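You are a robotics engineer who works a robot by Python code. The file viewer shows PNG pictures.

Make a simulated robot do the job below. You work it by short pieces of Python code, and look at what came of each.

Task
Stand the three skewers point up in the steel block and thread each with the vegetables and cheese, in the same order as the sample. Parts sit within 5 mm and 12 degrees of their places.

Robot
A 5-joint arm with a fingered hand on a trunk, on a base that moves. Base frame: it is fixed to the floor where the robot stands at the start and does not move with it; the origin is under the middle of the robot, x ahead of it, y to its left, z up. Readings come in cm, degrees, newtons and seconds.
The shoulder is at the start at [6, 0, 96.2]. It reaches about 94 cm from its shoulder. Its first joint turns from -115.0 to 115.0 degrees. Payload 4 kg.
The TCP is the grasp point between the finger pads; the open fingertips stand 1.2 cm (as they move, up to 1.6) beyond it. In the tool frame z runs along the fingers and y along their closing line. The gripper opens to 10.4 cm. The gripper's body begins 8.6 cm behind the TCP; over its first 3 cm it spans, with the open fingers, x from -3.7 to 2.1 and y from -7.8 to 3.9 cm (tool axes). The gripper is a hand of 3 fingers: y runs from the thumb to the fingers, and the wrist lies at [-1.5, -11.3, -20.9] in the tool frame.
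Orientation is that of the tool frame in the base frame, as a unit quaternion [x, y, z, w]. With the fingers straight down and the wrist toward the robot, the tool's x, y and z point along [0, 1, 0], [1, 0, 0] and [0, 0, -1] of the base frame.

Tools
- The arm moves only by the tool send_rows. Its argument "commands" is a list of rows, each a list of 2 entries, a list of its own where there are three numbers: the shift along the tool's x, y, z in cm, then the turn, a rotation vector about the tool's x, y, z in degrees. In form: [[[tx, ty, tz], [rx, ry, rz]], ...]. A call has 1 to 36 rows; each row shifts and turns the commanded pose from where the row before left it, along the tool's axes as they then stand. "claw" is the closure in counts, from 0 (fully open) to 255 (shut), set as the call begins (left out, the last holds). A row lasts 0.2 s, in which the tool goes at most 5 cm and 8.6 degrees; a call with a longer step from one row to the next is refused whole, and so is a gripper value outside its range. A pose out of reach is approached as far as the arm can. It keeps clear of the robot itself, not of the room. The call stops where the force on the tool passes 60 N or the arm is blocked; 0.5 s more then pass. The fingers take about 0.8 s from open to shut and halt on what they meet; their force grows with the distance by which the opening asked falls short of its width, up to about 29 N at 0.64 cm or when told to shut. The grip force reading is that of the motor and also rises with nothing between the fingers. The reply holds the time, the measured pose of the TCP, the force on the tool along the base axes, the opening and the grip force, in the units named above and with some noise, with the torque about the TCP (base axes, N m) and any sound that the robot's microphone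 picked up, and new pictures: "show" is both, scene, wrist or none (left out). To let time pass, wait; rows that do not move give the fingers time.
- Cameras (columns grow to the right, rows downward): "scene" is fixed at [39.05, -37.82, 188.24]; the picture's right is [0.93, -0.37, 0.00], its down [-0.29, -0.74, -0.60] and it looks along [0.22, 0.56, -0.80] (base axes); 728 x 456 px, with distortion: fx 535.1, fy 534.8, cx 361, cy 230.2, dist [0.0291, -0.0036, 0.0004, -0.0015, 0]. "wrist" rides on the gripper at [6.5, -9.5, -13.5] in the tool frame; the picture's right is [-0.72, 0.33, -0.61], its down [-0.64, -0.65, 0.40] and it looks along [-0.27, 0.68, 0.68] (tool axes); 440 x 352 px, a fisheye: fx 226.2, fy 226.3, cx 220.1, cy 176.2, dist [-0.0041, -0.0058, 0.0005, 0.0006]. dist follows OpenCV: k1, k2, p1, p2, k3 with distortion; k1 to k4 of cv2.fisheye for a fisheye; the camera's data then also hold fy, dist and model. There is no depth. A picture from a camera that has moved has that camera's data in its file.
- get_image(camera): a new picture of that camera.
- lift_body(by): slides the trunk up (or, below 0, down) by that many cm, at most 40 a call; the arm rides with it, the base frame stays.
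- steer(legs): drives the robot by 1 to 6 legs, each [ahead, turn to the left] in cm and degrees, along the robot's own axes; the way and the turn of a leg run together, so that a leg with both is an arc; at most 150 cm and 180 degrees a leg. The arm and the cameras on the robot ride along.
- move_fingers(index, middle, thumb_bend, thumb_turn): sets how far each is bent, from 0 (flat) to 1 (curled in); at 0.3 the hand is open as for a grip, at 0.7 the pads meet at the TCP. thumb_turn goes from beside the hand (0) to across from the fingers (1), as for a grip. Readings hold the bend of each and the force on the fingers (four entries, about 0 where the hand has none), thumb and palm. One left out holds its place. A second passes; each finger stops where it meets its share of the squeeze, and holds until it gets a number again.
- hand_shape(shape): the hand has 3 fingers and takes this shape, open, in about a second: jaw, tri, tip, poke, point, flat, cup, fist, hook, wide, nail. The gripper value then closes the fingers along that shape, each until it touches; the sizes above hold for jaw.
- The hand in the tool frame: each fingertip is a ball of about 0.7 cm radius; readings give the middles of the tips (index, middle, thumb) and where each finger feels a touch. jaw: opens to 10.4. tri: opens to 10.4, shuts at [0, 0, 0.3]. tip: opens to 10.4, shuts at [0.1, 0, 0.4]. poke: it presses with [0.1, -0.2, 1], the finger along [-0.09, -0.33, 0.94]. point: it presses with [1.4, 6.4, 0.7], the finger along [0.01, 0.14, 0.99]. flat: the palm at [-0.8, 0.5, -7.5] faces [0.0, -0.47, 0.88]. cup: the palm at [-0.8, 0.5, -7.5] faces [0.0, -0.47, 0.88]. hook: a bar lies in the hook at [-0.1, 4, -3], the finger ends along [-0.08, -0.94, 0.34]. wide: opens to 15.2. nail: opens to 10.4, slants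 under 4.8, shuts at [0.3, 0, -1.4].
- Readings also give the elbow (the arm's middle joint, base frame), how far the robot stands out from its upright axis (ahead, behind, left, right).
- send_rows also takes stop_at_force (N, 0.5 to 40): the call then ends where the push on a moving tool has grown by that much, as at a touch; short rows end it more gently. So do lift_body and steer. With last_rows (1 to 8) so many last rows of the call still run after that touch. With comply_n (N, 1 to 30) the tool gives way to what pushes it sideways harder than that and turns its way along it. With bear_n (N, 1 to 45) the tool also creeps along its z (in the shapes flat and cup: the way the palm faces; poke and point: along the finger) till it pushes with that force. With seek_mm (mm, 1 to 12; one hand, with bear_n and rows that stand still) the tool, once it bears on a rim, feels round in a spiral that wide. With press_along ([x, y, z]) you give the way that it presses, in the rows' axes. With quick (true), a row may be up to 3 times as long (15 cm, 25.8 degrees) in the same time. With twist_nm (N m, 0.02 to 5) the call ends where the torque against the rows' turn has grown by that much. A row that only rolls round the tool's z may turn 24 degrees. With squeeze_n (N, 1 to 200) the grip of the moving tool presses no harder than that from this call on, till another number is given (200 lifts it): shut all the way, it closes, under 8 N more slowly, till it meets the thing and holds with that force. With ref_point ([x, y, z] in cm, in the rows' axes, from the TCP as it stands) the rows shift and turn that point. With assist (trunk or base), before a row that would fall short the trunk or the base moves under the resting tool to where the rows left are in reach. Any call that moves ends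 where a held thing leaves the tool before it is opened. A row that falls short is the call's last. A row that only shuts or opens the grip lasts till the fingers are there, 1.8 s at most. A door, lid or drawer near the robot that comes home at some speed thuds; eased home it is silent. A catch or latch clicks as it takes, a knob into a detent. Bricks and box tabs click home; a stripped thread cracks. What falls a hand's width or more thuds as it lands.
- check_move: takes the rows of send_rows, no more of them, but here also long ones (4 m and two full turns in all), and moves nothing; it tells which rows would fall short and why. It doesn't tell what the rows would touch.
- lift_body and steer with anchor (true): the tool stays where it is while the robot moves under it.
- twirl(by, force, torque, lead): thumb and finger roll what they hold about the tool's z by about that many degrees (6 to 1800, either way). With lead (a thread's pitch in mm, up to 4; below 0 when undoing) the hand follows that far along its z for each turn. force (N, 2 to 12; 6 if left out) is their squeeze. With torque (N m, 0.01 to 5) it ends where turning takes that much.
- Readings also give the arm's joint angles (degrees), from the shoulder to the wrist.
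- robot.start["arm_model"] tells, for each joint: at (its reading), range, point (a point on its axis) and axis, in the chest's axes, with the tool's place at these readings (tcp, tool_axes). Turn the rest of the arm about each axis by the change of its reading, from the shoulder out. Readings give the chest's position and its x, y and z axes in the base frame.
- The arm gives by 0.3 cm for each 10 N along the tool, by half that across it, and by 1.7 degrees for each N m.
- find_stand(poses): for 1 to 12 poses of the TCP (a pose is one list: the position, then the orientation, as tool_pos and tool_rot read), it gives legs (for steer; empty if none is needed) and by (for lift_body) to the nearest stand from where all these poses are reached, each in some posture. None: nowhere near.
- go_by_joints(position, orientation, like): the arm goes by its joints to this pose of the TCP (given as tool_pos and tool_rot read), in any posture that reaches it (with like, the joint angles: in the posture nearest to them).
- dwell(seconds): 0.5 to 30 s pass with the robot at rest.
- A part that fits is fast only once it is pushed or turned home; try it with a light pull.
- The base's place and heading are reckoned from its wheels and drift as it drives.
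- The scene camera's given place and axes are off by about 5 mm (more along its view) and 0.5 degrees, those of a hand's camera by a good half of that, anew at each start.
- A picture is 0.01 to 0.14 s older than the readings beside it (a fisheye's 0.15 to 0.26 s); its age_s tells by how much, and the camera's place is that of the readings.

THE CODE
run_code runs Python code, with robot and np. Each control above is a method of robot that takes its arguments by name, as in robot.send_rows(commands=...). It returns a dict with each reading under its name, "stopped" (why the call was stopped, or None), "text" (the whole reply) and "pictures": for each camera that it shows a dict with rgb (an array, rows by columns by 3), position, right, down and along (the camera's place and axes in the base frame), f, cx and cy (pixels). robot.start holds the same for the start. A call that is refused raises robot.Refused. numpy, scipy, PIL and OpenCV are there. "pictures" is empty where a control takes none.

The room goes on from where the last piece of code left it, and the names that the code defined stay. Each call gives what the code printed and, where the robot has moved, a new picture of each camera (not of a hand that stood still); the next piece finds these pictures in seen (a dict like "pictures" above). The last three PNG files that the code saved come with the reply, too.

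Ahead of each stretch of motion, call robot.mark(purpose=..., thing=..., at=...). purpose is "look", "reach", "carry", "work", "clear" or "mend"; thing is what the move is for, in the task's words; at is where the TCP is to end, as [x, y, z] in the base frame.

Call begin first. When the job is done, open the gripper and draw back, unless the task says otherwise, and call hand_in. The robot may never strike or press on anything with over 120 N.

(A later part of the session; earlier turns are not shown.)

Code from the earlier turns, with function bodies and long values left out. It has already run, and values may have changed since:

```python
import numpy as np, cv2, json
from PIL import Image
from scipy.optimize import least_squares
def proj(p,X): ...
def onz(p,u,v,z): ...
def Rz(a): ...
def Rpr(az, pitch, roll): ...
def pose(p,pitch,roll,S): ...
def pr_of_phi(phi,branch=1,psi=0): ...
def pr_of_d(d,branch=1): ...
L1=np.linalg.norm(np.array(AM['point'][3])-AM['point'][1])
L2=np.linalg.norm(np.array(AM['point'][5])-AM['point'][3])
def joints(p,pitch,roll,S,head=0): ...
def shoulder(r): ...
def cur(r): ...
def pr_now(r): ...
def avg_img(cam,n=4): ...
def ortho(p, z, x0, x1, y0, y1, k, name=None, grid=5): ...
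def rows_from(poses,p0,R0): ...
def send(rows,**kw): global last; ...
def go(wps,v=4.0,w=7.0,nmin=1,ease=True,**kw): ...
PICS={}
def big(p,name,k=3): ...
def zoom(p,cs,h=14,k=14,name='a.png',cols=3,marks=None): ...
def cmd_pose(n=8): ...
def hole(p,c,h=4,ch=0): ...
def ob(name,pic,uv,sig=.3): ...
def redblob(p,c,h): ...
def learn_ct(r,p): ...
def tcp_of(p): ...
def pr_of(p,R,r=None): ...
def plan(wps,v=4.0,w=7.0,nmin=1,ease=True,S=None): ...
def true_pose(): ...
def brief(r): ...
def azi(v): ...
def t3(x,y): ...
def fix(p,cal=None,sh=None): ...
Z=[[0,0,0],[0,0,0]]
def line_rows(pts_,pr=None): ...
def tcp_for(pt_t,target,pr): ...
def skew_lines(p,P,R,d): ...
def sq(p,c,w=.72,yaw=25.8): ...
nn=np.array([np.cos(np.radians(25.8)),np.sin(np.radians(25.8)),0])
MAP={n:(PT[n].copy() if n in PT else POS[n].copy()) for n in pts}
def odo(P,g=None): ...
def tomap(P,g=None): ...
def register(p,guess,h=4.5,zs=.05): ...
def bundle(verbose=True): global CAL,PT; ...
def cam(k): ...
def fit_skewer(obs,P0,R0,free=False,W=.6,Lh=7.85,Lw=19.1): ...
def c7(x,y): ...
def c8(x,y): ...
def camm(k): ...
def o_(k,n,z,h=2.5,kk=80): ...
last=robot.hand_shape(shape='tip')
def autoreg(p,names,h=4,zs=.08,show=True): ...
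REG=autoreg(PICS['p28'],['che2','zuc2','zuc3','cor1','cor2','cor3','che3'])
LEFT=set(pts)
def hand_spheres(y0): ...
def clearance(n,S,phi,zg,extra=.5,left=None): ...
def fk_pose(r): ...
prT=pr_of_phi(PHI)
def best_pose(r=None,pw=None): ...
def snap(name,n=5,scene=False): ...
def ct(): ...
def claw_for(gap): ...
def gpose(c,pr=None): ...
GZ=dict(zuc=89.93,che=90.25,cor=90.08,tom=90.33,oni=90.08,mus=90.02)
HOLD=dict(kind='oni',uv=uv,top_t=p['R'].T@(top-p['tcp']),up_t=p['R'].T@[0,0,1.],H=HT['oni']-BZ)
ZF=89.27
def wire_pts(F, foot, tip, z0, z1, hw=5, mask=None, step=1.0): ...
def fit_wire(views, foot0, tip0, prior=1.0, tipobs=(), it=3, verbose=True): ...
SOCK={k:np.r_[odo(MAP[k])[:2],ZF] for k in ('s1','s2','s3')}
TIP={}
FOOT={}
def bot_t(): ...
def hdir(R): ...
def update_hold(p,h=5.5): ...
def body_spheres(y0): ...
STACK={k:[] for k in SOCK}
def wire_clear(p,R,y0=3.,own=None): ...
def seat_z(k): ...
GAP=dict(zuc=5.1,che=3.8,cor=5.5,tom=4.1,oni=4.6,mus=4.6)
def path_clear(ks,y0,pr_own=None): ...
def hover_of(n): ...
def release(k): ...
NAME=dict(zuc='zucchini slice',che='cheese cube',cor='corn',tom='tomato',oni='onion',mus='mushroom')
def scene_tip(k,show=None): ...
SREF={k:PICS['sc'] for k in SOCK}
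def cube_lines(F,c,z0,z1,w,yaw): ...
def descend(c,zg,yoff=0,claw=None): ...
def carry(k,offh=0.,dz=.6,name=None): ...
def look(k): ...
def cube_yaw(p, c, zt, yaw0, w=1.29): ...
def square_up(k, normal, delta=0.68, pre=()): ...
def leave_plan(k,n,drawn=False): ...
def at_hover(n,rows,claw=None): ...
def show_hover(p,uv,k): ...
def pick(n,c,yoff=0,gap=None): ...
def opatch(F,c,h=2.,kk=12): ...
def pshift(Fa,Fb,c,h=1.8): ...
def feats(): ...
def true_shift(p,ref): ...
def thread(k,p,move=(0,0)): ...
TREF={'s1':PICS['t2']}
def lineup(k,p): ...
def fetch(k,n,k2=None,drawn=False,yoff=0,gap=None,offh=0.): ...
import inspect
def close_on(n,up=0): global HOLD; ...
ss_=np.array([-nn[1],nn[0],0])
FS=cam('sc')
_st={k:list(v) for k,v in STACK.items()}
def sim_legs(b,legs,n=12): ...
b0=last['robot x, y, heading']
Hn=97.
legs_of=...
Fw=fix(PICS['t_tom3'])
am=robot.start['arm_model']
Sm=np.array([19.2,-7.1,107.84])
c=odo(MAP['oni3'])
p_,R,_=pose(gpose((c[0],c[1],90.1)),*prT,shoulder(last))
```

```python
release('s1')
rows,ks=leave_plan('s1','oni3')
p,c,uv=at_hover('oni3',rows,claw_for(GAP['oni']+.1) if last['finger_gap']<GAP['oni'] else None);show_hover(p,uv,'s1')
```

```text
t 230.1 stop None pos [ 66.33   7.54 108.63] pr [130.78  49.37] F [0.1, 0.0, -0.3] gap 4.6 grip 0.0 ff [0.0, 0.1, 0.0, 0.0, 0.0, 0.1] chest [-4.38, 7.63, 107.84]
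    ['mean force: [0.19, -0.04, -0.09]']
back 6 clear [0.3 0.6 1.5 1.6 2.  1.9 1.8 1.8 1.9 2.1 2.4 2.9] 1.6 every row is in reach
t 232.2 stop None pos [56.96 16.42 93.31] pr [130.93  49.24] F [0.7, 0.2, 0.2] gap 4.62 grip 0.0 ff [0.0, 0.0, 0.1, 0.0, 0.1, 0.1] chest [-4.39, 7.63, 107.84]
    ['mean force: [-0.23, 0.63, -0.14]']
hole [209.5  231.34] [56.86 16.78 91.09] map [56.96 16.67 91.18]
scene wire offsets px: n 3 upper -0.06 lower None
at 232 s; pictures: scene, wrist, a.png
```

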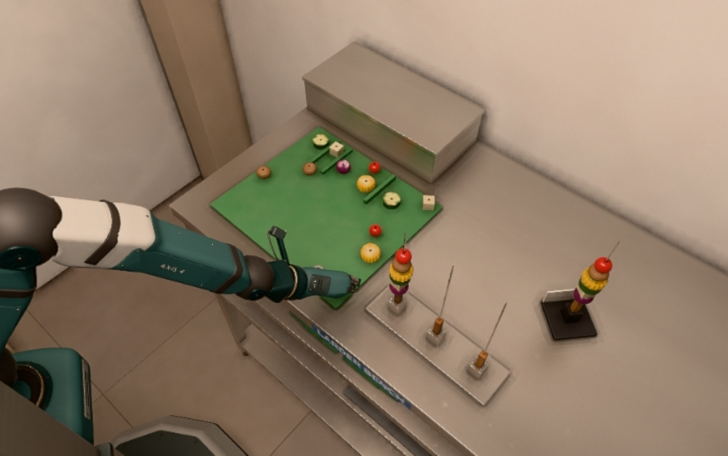

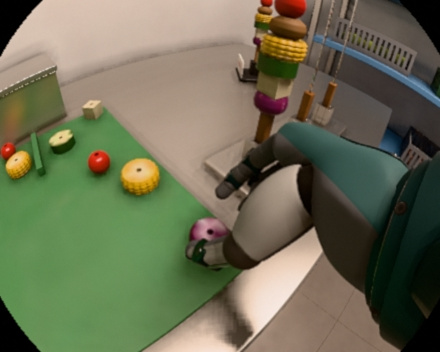

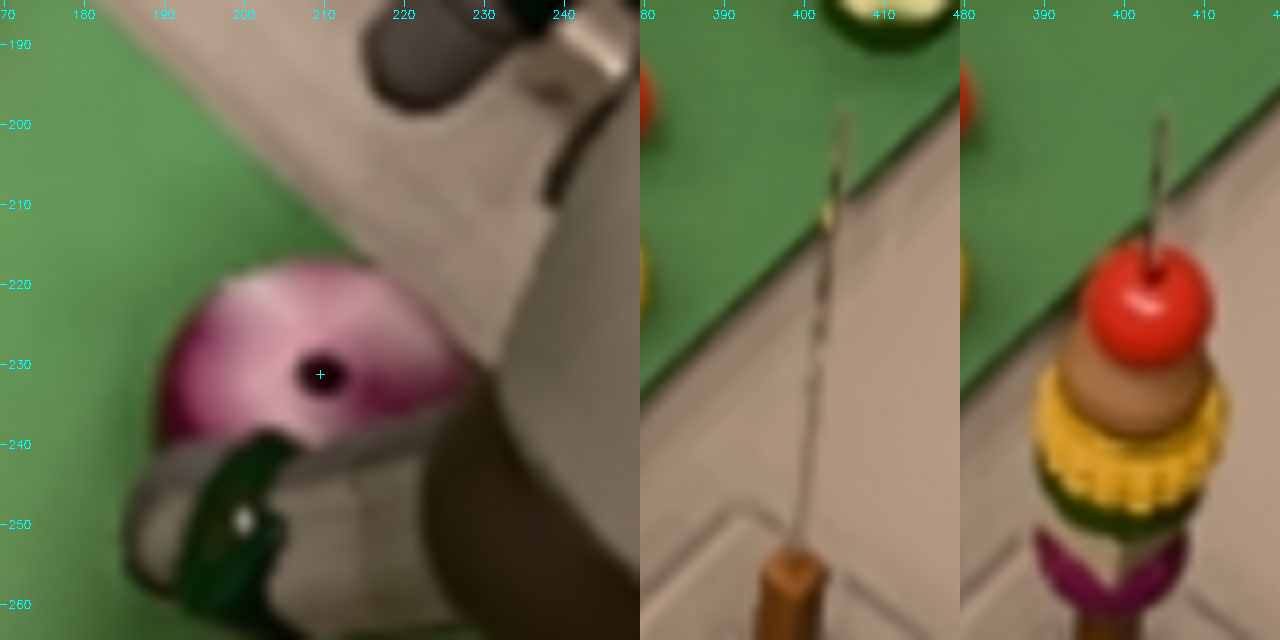

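```python
p=pick('oni3',c);print(p is not None)
```

```text
t 234.1 stop None pos [56.79 16.66 90.28] pr [130.88  49.33] F [0.0, 0.2, 0.7] gap 4.67 grip 0.0 ff [0.1, 0.1, 0.1, 0.0, 0.0, 0.0] chest [-4.37, 7.64, 107.84]
t 235.4 stop None pos [56.78 16.66 90.28] pr [130.89  49.33] F [0.5, 0.1, -0.2] gap 3.24 grip 5.5 ff [5.0, 0.0, 0.1, 0.0, 4.9, 0.0] chest [-4.38, 7.64, 107.84]
    ['mean force: [0.0, 0.03, -0.17]', 'touch: [[0.0, 1.79, 0.25], -, [0.0, -2.03, 0.4]]']
hole [212.03 211.16] top in tool [ 0.57 -0.18 -0.61] bottom [-0.63 -0.18  1.1 ] tips [-0.02  2.21  0.35] [-0.04 -2.53  0.25] mid [-0.03 -0.16  0.3 ]
True
at 235 s; pictures: scene, wrist, b.png
```

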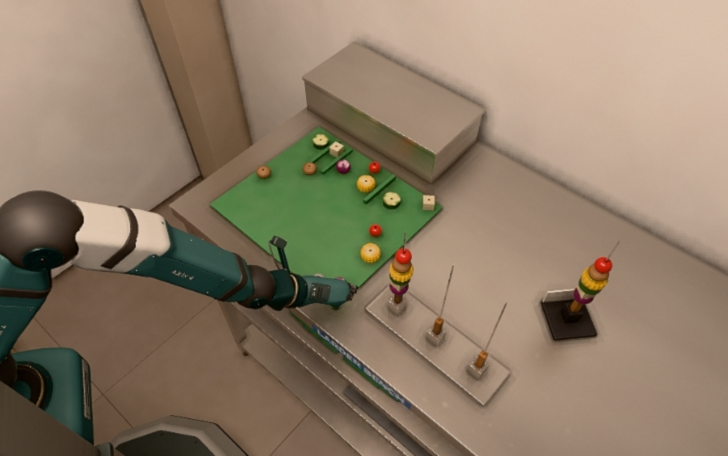

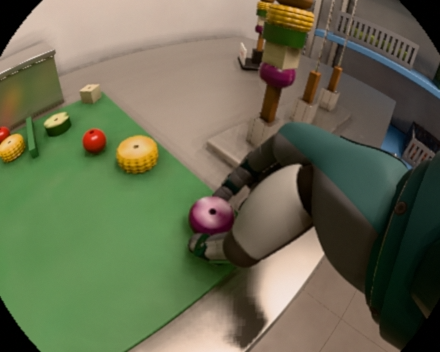

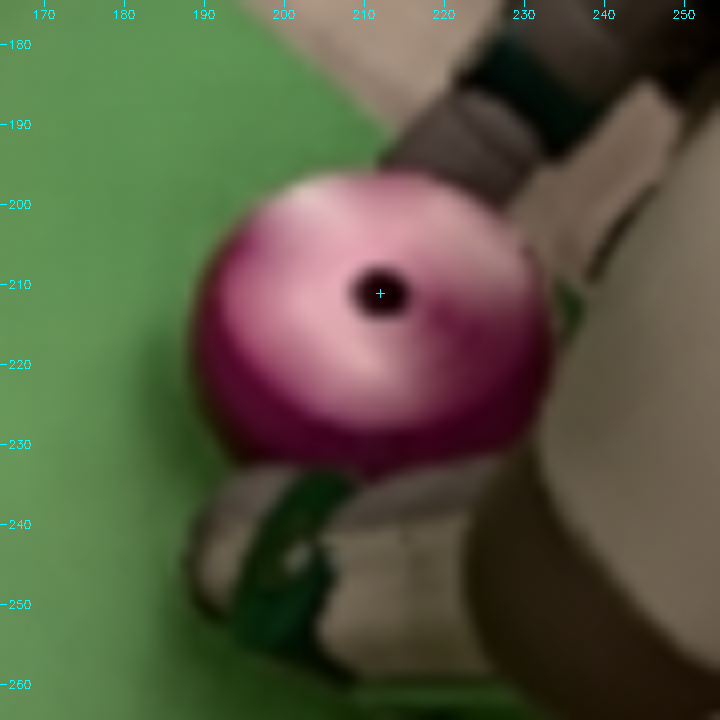

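```python
REG1=REG.copy();TIPM={k:tomap(v) for k,v in TIP.items()};FOOTM={k:tomap(v) for k,v in FOOT.items()};SOCKM={k:tomap(v) for k,v in SOCK.items()}
PICS['sc_before']=avg_img('scene',8)
S=shoulder(last);pb,Rb=best_pose();a=np.radians(20);end=np.r_[S[:2]+53*np.array([np.cos(a),np.sin(a)]),119.5]
rows,ks=plan([(pb+[0,0,3.5],*prT),(pb+(end-pb)*[.45,.45,.62],*prT),(end,*prT)],v=4.3);cl=path_clear(ks,2.5).min();chk=robot.check_move(commands=rows)['text'];print(cl,chk.split('\n')[0],end)
tg=odo([19.6,-13.2,0]);b0=last['robot x, y, heading']
r=least_squares(lambda x:sim_legs(b0,legs_of(x))[-1,:2]-tg[:2],[55,-22]);legs=np.round(legs_of(r.x),1).tolist();W=sim_legs(b0,legs);print(legs)
rel=Rz(-b0[2])@(end-[b0[0],b0[1],0]);HW=np.array([Rz(w[2])@rel+[w[0],w[1],0] for w in W]);print(HW[::4].round(0).tolist())
assert 'every row' in chk and cl>2
robot.mark(purpose='carry',thing=NAME['oni'],at=[70.1,-1.3,98.5])
send(rows)
last=robot.steer(legs=legs);brief(last);print(last['text'])
```

```text
5.1 every row is in reach [ 45.76  31.76 119.5 ]
[[-5.0, 59.7], [-22.7, 0.0], [-5.0, -49.5]]
[[46.0, 32.0, 120.0], [35.0, 46.0, 120.0], [20.0, 55.0, 120.0], [2.0, 59.0, 120.0], [9.0, 55.0, 120.0], [15.0, 50.0, 120.0], [21.0, 46.0, 120.0], [38.0, 42.0, 120.0], [53.0, 32.0, 120.0], [64.0, 19.0, 120.0]]
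t 237.9 stop None pos [ 45.82  31.73 119.43] pr [130.85  49.14] F [-1.7, -0.2, 0.5] gap 3.14 grip 5.3 ff [4.9, 0.0, 0.0, 0.0, 4.9, 0.1] chest [-4.38, 7.64, 107.84]
    ['touch: [[-0.01, 1.78, 0.33], -, [0.01, -1.91, 0.38]]']
t 244.4 stop None pos [ 64.02  18.81 119.4 ] pr [130.86  49.06] F [0.2, 0.1, 0.3] gap 3.19 grip 6.0 ff [4.6, 0.1, 0.1, 0.1, 4.5, 0.1] chest [18.82, -13.47, 107.79]
    ['touch: [[0.03, 1.8, 0.23], -, [-0.05, -1.94, 0.36]]']
t: 244.4
tool_pos: [63.9, 18.81, 119.49]
tool_rot: [0.737, 0.604, 0.233, -0.191]
ft_force: [0.2, 0.1, 0.3]
torque: [-0.01, -0.03, 0.03]
finger_gap: 3.19
finger_force: 6.0
shape: tip
bend: [0.58, 1.0, 0.56, 1.0]
finger forces: [4.6, 0.1, 0.1, 0.1, 4.5, 0.1]
fingertips: [[-0.02, 2.21, 0.35], [-0.92, -0.21, -5.77], [-0.04, -2.53, 0.25]]
touch: [[0.03, 1.8, 0.23], -, [-0.05, -1.94, 0.36]]
joint angles: [70.7, -5.0, 0.0, 111.4, 0.0, 24.5, 49.2]
elbow: [18.68, -7.18, 142.11]
trunk travel left (down, up): [-59.2, 39.8]
robot x, y, heading: [19.11, -13.45, 96.7]
stands out: [29.1, 28.6, 32.6, 53.0]
chest position: [18.82, -13.47, 107.79]
chest axes: [[-0.116, 0.9933, 0.0001], [-0.9933, -0.116, 0.0], [0.0, -0.0001, 1.0]]
at 244 s; pictures: scene, wrist
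```

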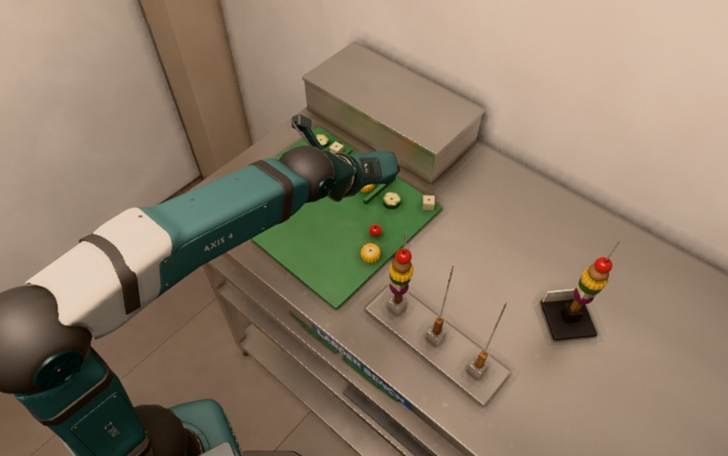

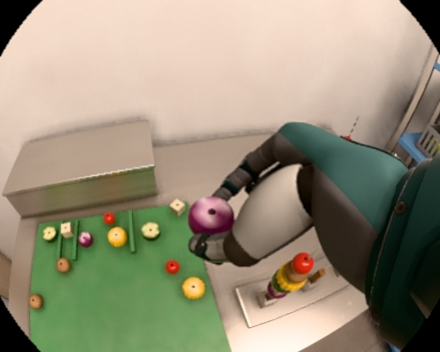

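```python
send([Z,Z,Z])
p=snap('r1',10,scene=True);F=fix(p)
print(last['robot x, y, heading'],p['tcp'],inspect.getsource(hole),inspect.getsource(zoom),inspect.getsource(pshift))
names=sorted(LEFT)
uvs={n:proj(F,odo(MAP[n])) for n in names};uvs['s1t']=proj(F,odo(np.r_[TIPM['s1'][:2],109.7]))
zoom(p,[(70,262),(170,255),(290,275)],h=48,k=6,name='a.png',cols=2,marks=list(uvs.values()))
print({n:u.round(1).tolist() for n,u in uvs.items()})
```

```text
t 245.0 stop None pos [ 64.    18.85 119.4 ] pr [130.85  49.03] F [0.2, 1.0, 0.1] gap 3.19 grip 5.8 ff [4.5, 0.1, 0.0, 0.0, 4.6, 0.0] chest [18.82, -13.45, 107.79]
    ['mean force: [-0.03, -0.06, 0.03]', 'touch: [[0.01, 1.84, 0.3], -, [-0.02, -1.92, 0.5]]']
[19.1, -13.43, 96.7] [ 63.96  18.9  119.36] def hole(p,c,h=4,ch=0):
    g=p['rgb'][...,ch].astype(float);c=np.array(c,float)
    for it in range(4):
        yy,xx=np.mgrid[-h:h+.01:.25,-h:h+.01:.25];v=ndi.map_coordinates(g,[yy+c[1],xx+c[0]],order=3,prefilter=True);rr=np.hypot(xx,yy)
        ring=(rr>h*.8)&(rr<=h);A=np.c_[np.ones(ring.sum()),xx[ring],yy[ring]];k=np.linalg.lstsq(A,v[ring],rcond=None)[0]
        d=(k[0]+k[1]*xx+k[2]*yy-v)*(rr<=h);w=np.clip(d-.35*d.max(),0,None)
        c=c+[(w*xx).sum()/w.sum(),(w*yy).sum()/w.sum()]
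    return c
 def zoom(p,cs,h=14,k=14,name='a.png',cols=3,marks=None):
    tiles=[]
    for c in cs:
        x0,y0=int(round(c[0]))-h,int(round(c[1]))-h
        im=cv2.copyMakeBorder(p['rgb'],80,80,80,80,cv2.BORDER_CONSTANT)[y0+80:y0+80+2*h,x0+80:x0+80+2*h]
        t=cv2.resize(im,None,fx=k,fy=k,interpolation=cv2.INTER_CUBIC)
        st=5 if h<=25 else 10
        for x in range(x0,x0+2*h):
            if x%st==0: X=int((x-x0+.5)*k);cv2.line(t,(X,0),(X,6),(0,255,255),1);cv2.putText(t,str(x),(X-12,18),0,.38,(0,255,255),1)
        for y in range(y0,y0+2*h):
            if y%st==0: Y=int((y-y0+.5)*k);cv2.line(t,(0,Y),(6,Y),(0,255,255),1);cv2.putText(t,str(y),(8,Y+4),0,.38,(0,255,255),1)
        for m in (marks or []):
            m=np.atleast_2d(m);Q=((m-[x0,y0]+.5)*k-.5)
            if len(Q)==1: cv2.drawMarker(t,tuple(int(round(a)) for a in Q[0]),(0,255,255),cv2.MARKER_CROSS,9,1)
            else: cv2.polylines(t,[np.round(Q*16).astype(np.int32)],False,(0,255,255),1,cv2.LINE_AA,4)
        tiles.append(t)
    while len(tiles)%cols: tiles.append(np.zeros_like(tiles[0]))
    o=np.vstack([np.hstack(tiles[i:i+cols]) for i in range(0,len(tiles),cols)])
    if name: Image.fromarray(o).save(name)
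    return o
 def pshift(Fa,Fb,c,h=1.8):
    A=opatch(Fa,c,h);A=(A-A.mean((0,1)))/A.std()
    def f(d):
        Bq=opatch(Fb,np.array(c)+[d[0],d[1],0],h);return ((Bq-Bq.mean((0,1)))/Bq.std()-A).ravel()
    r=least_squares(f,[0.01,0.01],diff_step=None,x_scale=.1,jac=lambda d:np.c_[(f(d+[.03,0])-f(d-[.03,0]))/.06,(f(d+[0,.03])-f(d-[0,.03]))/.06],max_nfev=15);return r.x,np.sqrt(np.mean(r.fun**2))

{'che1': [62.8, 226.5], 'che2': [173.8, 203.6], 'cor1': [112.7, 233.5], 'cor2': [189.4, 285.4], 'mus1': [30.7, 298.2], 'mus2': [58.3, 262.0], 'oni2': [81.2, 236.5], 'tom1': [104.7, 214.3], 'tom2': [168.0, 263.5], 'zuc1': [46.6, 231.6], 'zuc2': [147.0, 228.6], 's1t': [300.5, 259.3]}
at 245 s; pictures: scene, wrist, a.png
```

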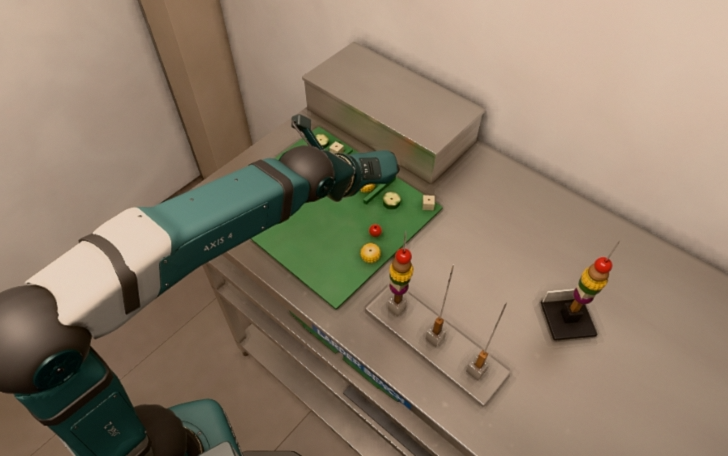

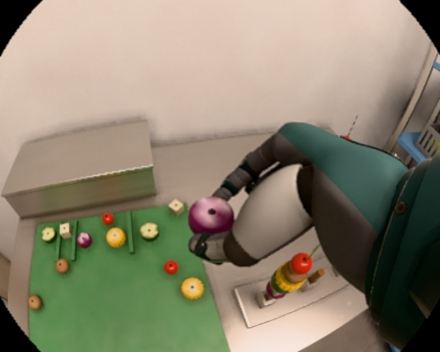

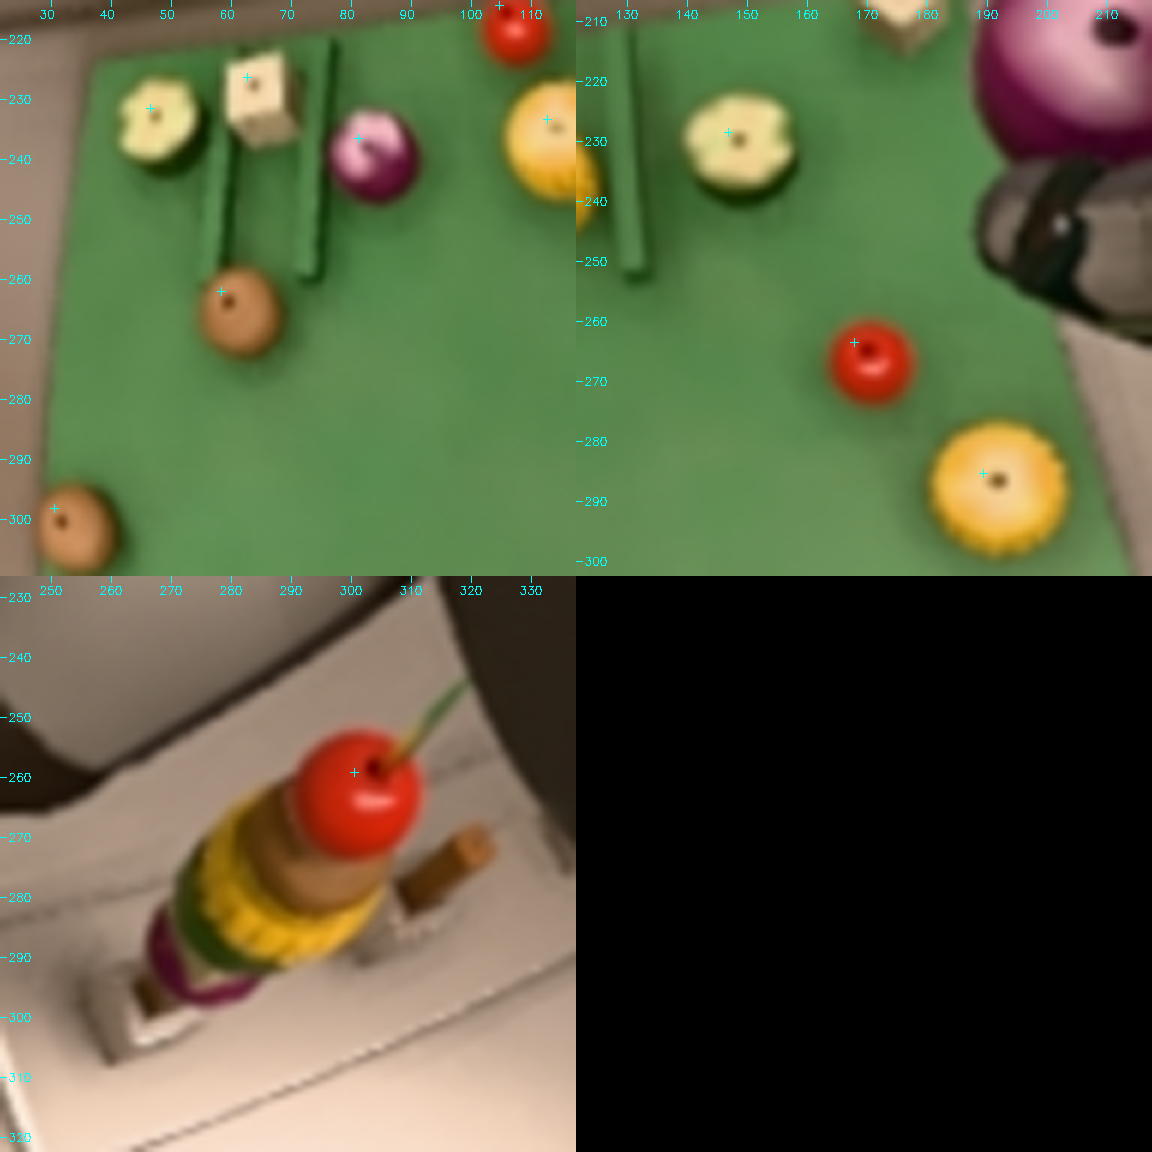

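```python
g={n:uvs[n]+[1.7,1.5] for n in names if n not in ('oni2','tom1')}
REG=register(p,g,h=2.6,zs=.06)
for k in TIP:
    TIP[k]=np.r_[odo(TIPM[k])[:2],116.17];FOOT[k]=np.r_[odo(FOOTM[k])[:2],ZF];SOCK[k]=np.r_[odo(SOCKM[k])[:2],ZF]
print(TIP,FOOT)
print('s1 wire at tomato top',proj(F,np.r_[TIP['s1'][:2],109.7]))
L=lambda k:proj(F,np.linspace(FOOT[k],TIP[k],20))
zoom(p,[(295,272)],h=48,k=10,name='a.png',cols=1,marks=[L('s1'),L('s2'),proj(F,FOOT['s2']+[0,0,7.85]),proj(F,np.r_[TIP['s1'][:2],109.7])])
for k in ('s2','s3'): SREF[k]=scene_tip(k)
print(shoulder(last),[ (k,joints(np.r_[TIP[k][:2],z],*prT,shoulder(last),96.7)[0].round(0).tolist()) for k in ('s2','s3') for z in (98,119,121)])
```

```text
reg [ 0.66 -1.77  0.02 -1.32] {'che1': [-0.1, 0.3], 'che2': [-0.1, 0.1], 'cor1': [-0.0, -0.0], 'cor2': [-0.1, 0.1], 'mus1': [0.2, -0.2], 'mus2': [0.0, -0.1], 'tom2': [0.1, -0.2], 'zuc1': [0.0, 0.2], 'zuc2': [0.1, -0.0]}
{'s1': array([ 65.82,   7.15, 116.17]), 's2': array([ 69.98,  -1.79, 116.17]), 's3': array([ 74.25, -10.86, 116.17])} {'s1': array([65.8 ,  7.12, 89.27]), 's2': array([69.96, -1.94, 89.27]), 's3': array([ 74.06, -11.1 ,  89.27])}
s1 wire at tomato top [304.12 260.65]
scene wire offsets px: n 49 upper -0.06 lower 0.01
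scene wire offsets px: n 50 upper -0.06 lower -0.03
[ 18.12  -7.49 107.79] [('s2', [94.0, 12.0, 131.0, -12.0, 49.0]), ('s2', [94.0, -6.0, 113.0, 24.0, 49.0]), ('s2', [94.0, -7.0, 110.0, 27.0, 49.0]), ('s3', [104.0, 17.0, 123.0, -9.0, 49.0]), ('s3', [104.0, 0.0, 106.0, 24.0, 49.0]), ('s3', [104.0, -0.0, 103.0, 28.0, 49.0])]
at 245 s; pictures: a.png
```

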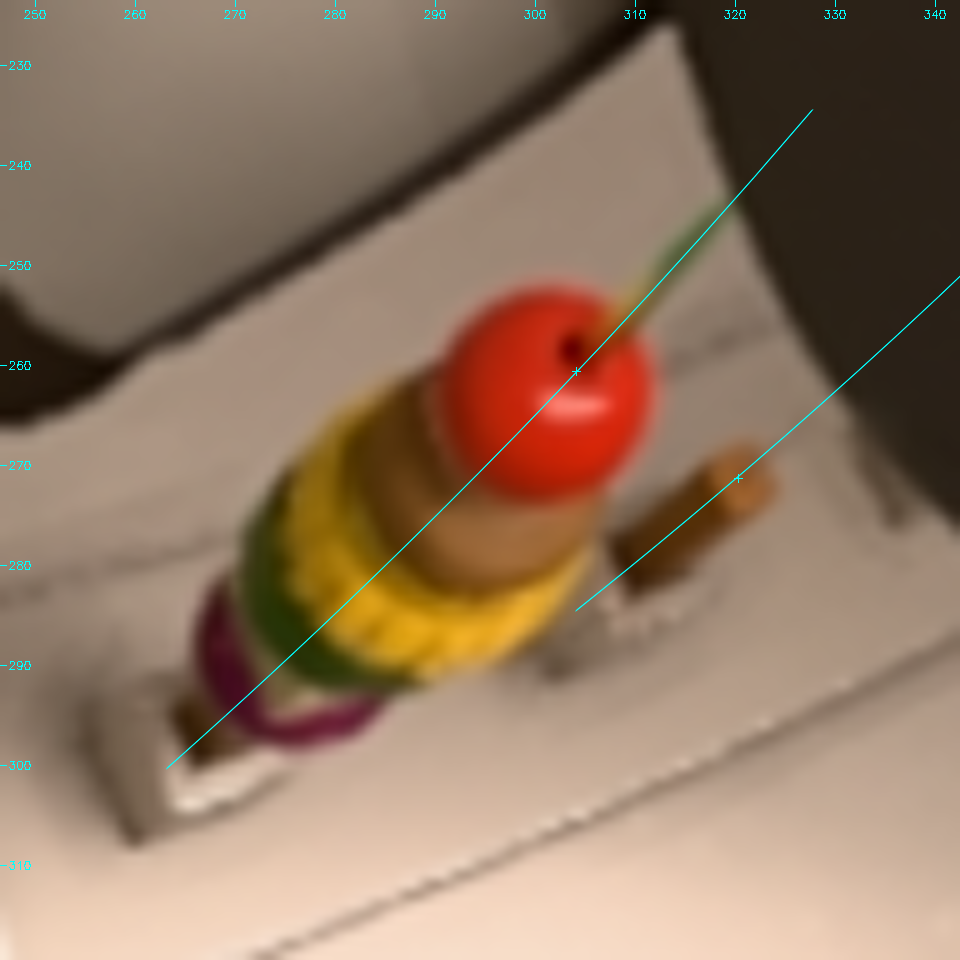

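```python
k='s2';B=bot_t()+[0,.04,0];pb,Rb=best_pose();_,R=tcp_for(B,TIP[k],prT)
Q,R=tcp_for(B,TIP[k]-2.7*hdir(R)+[0,0,1.1],prT);print(Q,azi(hdir(R)))
m=pb+(Q-pb)*.6;m[2]=119.7
rows,ks=plan([(m,*prT),(Q,*prT)],v=4.);cl=path_clear(ks,2.45);print(cl.min(0),ks[:,:3].round(1).tolist());chk=robot.check_move(commands=rows)['text'];print(chk.split('\n')[0])
assert 'every row' in chk and cl.min()>1.2
robot.mark(purpose='carry',thing=NAME['oni'],at=[70.0,-1.8,98.5])
send(rows+[Z,Z]);p=look(k);F=fix(p)
u0=proj(F,TIP[k]);print(u0)
a=zoom(p,[u0+[5,15]],h=30,k=10,name=None,cols=1);b=zoom(p,[u0+[5,15]],h=30,k=10,name=None,cols=1,marks=[proj(F,np.linspace(FOOT[k],TIP[k],20)),u0]);Image.fromarray(np.hstack([a,b])).save('b.png')
```

```text
[ 68.46  -4.18 118.53] 52.32118795348798
[2.7 1.9 5.7] [[64.4, 17.0, 119.5], [65.0, 13.5, 119.6], [65.7, 10.0, 119.7], [66.4, 6.6, 119.7], [67.0, 3.1, 119.6], [67.7, -0.4, 119.2], [68.2, -3.0, 118.8], [68.5, -4.2, 118.5]]
every row is in reach
t 247.1 stop None pos [ 68.48  -4.06 118.48] pr [130.8   49.58] F [-0.3, -0.3, -0.5] gap 3.18 grip 5.4 ff [4.5, 0.0, 0.0, 0.0, 4.6, 0.0] chest [18.8, -13.45, 107.79]
    ['mean force: [0.14, -0.33, -0.47]', 'touch: [[-0.01, 1.8, 0.28], -, [0.04, -1.93, 0.33]]']
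hole moved [-1.16 -0.35] top in tool [ 0.65 -0.19 -0.56]
B [ 68.49  -3.82 117.14] tip-B [ 1.49  2.03 -0.97] along h 2.52 y -0.06
[182.29 221.86]
at 247 s; pictures: scene, wrist, a.png, b.png
```

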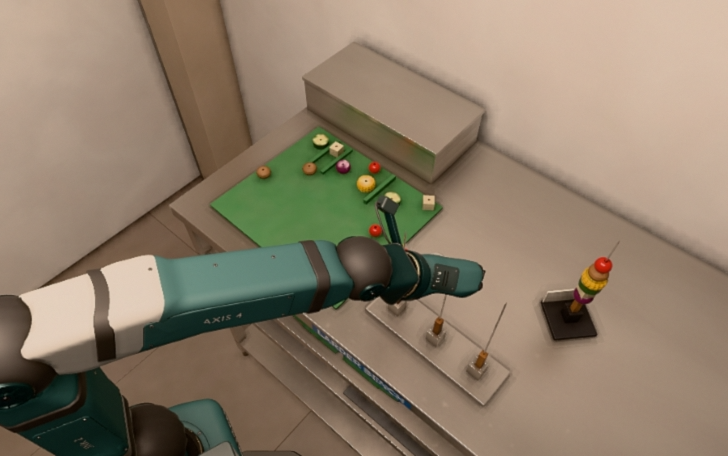

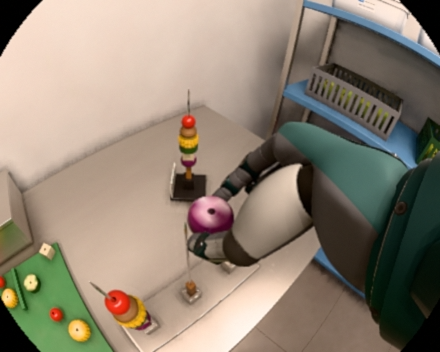

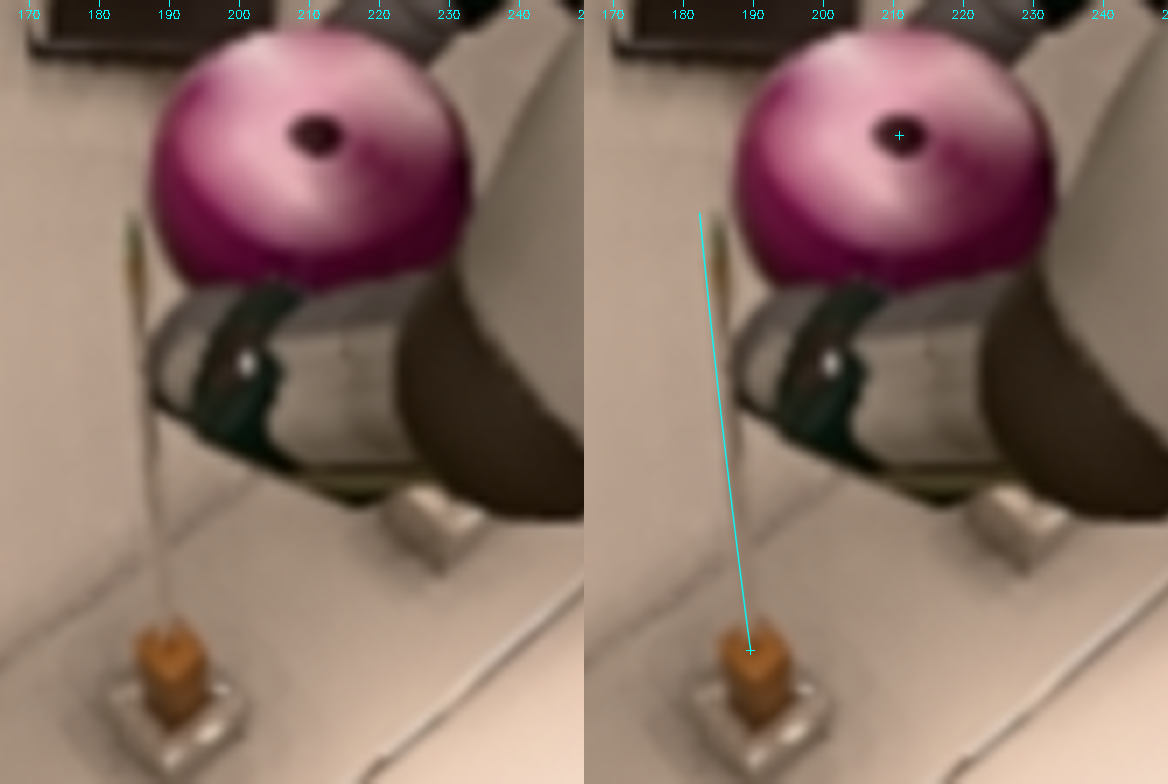

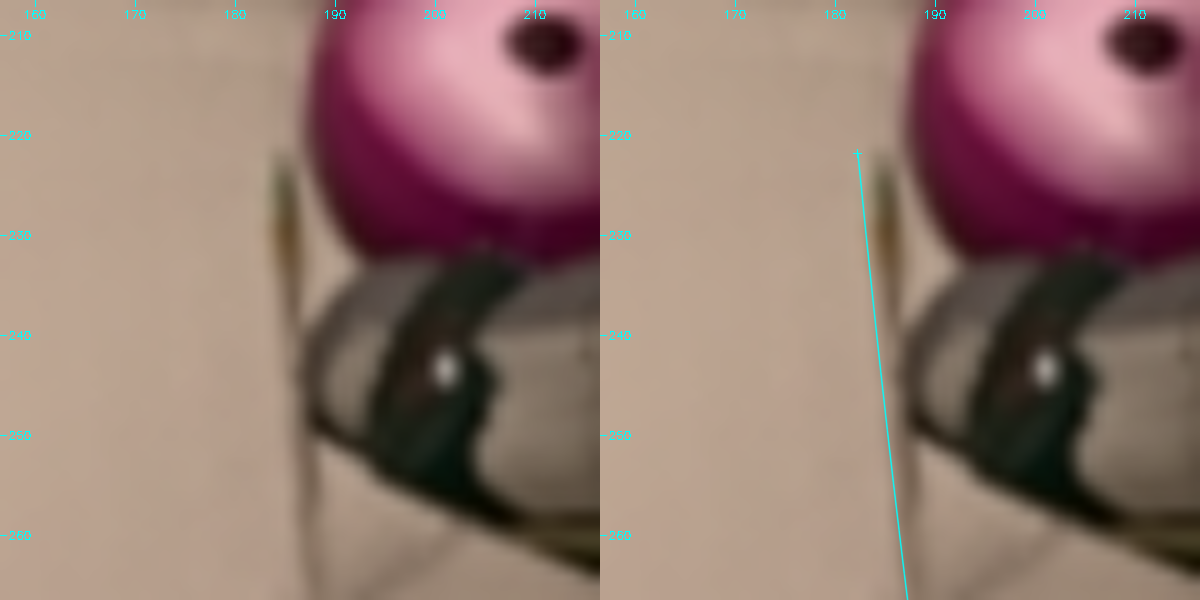

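```python
t_new=onz(F,184.55,221.2,116.17);print('tip by this picture',t_new,'old',TIP['s2'])
u1=proj(F,TIP['s1']);print('s1 tip predicted',u1)
FS=cam(SREF['s2'])
ft,tp=fit_wire([(F,98.5,115.5,4,None),(FS,98.5,115.3,4,None)],FOOT['s2'],TIP['s2'])
print(proj(F,tp))
print('shift of this picture against r1',[ (n,pshift(fix(PICS['r1']),F,odo(MAP[n])-[0,0,.3])[0].round(2).tolist()) for n in ('cor2','tom2','zuc2','che2')])
pc,Rc=cmd_pose();print('cmd',pc,'best',p['tcp'],pr_of(pc,Rc),pr_of(p['tcp'],p['R']))
a=zoom(p,[u1+[8,8]],h=22,k=12,name=None,cols=1,marks=[u1]);p1=PICS['t1'];F1=fix(p1);uu=proj(F1,odo(TIPM['s1'],REG1)*[1,1,0]+[0,0,116.17]);b=zoom(p1,[uu+[3,10]],h=22,k=12,name=None,cols=1,marks=[uu])
c_=zoom(p,[(186,231)],h=22,k=12,name=None,cols=1,marks=[proj(F,t_new)])
Image.fromarray(np.hstack([a,b,c_])).save('a.png')
```

```text
tip by this picture [ 70.    -2.   116.17] old [ 69.98  -1.79 116.17]
s1 tip predicted [ 88.19 282.93]
wire: foot [69.92 -2.02] tip [69.8  -1.98] n [20, 49] rms px 0.23
[184.83 223.08]
shift of this picture against r1 [('cor2', [0.2, 0.12]), ('tom2', [0.35, -0.24]), ('zuc2', [0.27, 0.08]), ('che2', [0.18, -0.08])]
cmd [ 68.45  -4.23 118.53] best [ 68.48  -4.08 118.4 ] (np.float64(130.86839785951855), np.float64(49.255819732130256)) (np.float64(130.88992690040965), np.float64(49.5955991494862))
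at 247 s; pictures: scene, wrist, a.png
```

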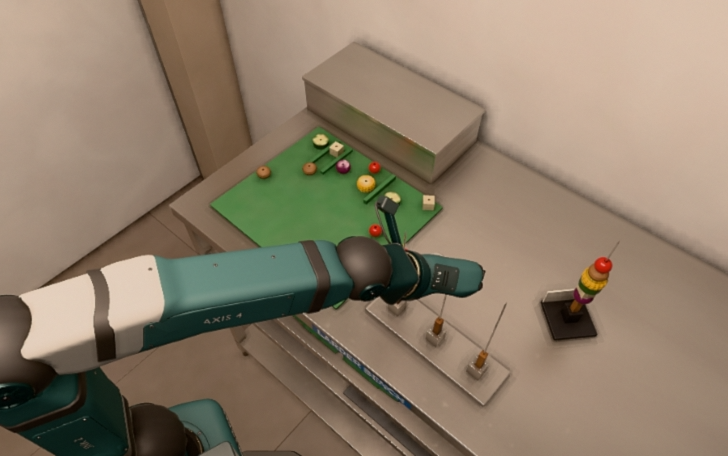

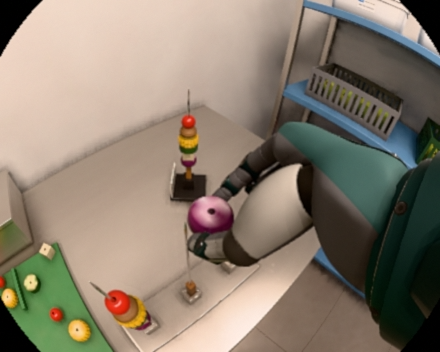

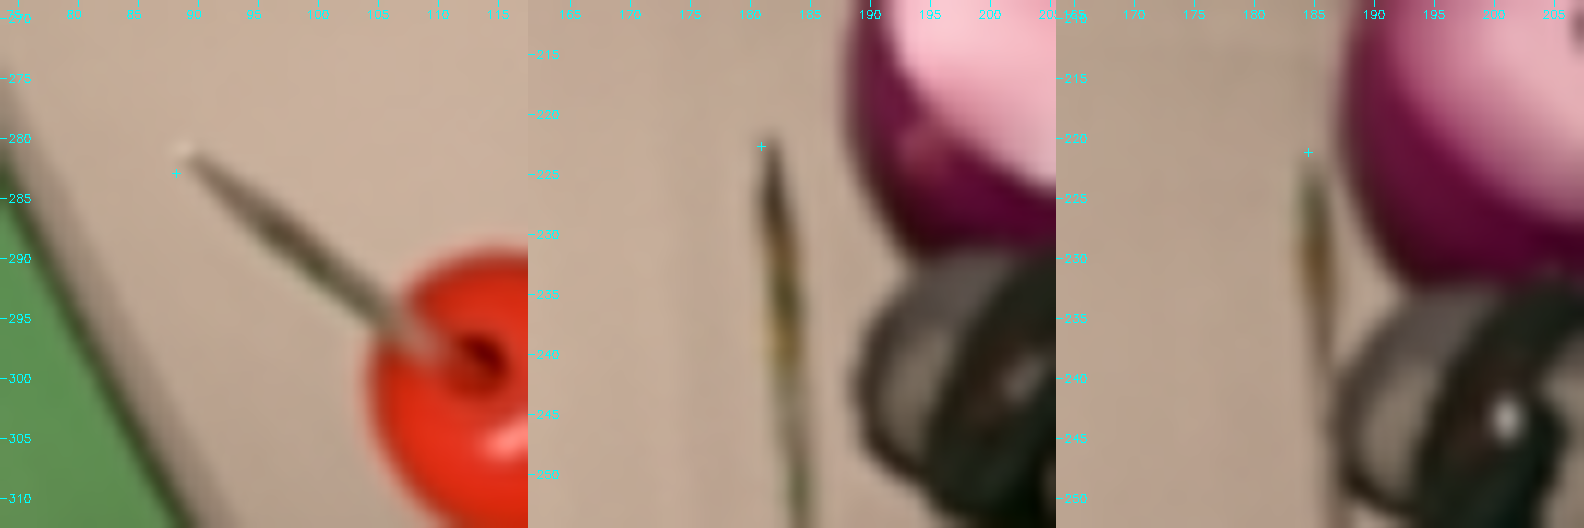

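```python
TIP['s2']=np.array([69.94,-1.98,116.17]);FOOT['s2']=np.array([69.93,-2.0,ZF]);p_off=p
HOLD['top_t']=HOLD['top_t']-[.04,0,.03]
NEIGH={'s2':'s1','s3':'s2'}
def near_shift(p,ref,k):
    Fa,Fb=fix(ref),fix(p);j=NEIGH[k];c=np.r_[TIP[j][:2],109.0];d,e=pshift(Fa,Fb,c,1.9);print('neighbour tomato shift',d.round(2),'rms %.2f'%e);return d,e
def lineup(k,p):
    sh=true_shift(p,TREF[k])
    if k in NEIGH:
        d,e=near_shift(p,TREF[k],k)
        if e<.45: sh=d
    Bw=p['tcp']+p['R']@(bot_t()+[0,.04,0]);pc,Rc=cmd_pose();Bc=pc+Rc@(bot_t()+[0,.04,0])
    print('B reading',Bw[:2],'by picture',Bw[:2]-sh,'commanded',Bc[:2],'tip',TIP[k][:2]);return TIP[k][:2]-(.65*(Bw[:2]-sh)+.35*Bc[:2])
Q,R=tcp_for(bot_t()+[0,.04,0],TIP[k]+[0,0,.8],prT);rows,ks=plan([(Q,*prT)],v=1.2,nmin=3);send(rows+[Z,Z]);p=look(k);PICS['ref_s2']=p
TREF['s2']=p_off;mv=lineup(k,p);print(mv)
```

```text
t 248.4 stop None pos [ 69.79  -2.21 118.25] pr [130.83  49.58] F [-0.6, 0.5, 0.7] gap 3.24 grip 5.7 ff [4.9, 0.0, 0.0, 0.0, 4.9, 0.1] chest [18.82, -13.46, 107.79]
    ['mean force: [-0.05, 0.38, -0.04]', 'touch: [[-0.03, 1.67, 0.29], -, [0.01, -2.05, 0.39]]']
hole moved [0.49 1.28] top in tool [ 0.59 -0.29 -0.6 ]
B [ 69.71  -1.98 116.91] tip-B [ 0.23 -0.   -0.74] along h 0.13 y 0.19
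{'pf': [-0.79, -0.56], 'sbase': [1.05, 2.72], 'sbase2': [-0.21, 0.16], 'cor2': [-0.2, 0.01], 'tom2': [-0.2, 0.04], 'zuc2': [-0.27, 0.01], 'che2': [-0.27, 0.05]}
neighbour tomato shift [-0.08  0.03] rms 0.15
B reading [69.71 -1.98] by picture [69.79 -2.01] commanded [69.85 -1.94] tip [69.94 -1.98]
[0.13 0.01]
at 248 s; pictures: scene, wrist, a.png
```

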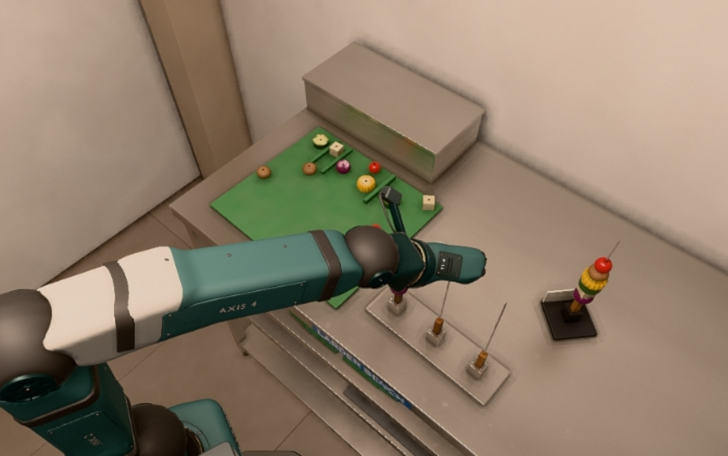

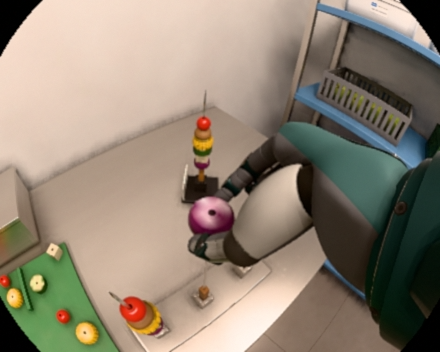

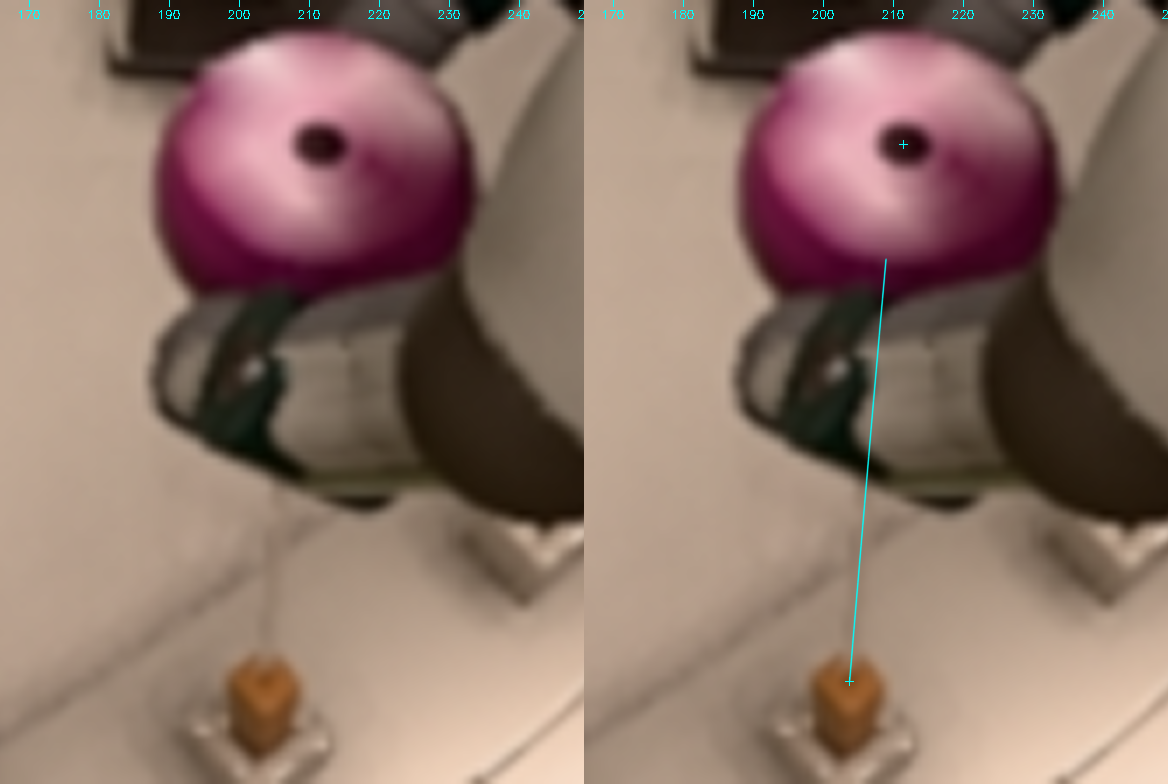

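```python
q,ok=thread('s2',p,mv);print(ok)
```

```text
t 258.5 stop stopped in row 20: the force on the tool changed by as much as was asked; the commanded pose now lies on the row's line, as far along as the tool got pos [69.98 -2.14 98.49] pr [130.9   49.58] F [-0.5, 0.4, 0.9] gap 3.34 grip 5.9 ff [5.2, 0.0, 0.1, 0.0, 5.5, 0.1] chest [18.81, -13.46, 107.79]
    ['touch: [[0.0, 1.66, 0.27], -, [0.0, -2.1, 0.47]]', "stopped in row 20: the force on the tool changed by as much as was asked; the commanded pose now lies on the row's line, as far along as the tool got"]
B [69.89 -1.91 97.11] seat 97.12 [0.03, 0.0, 0.01]
True
at 259 s; pictures: scene, wrist, b.png
```

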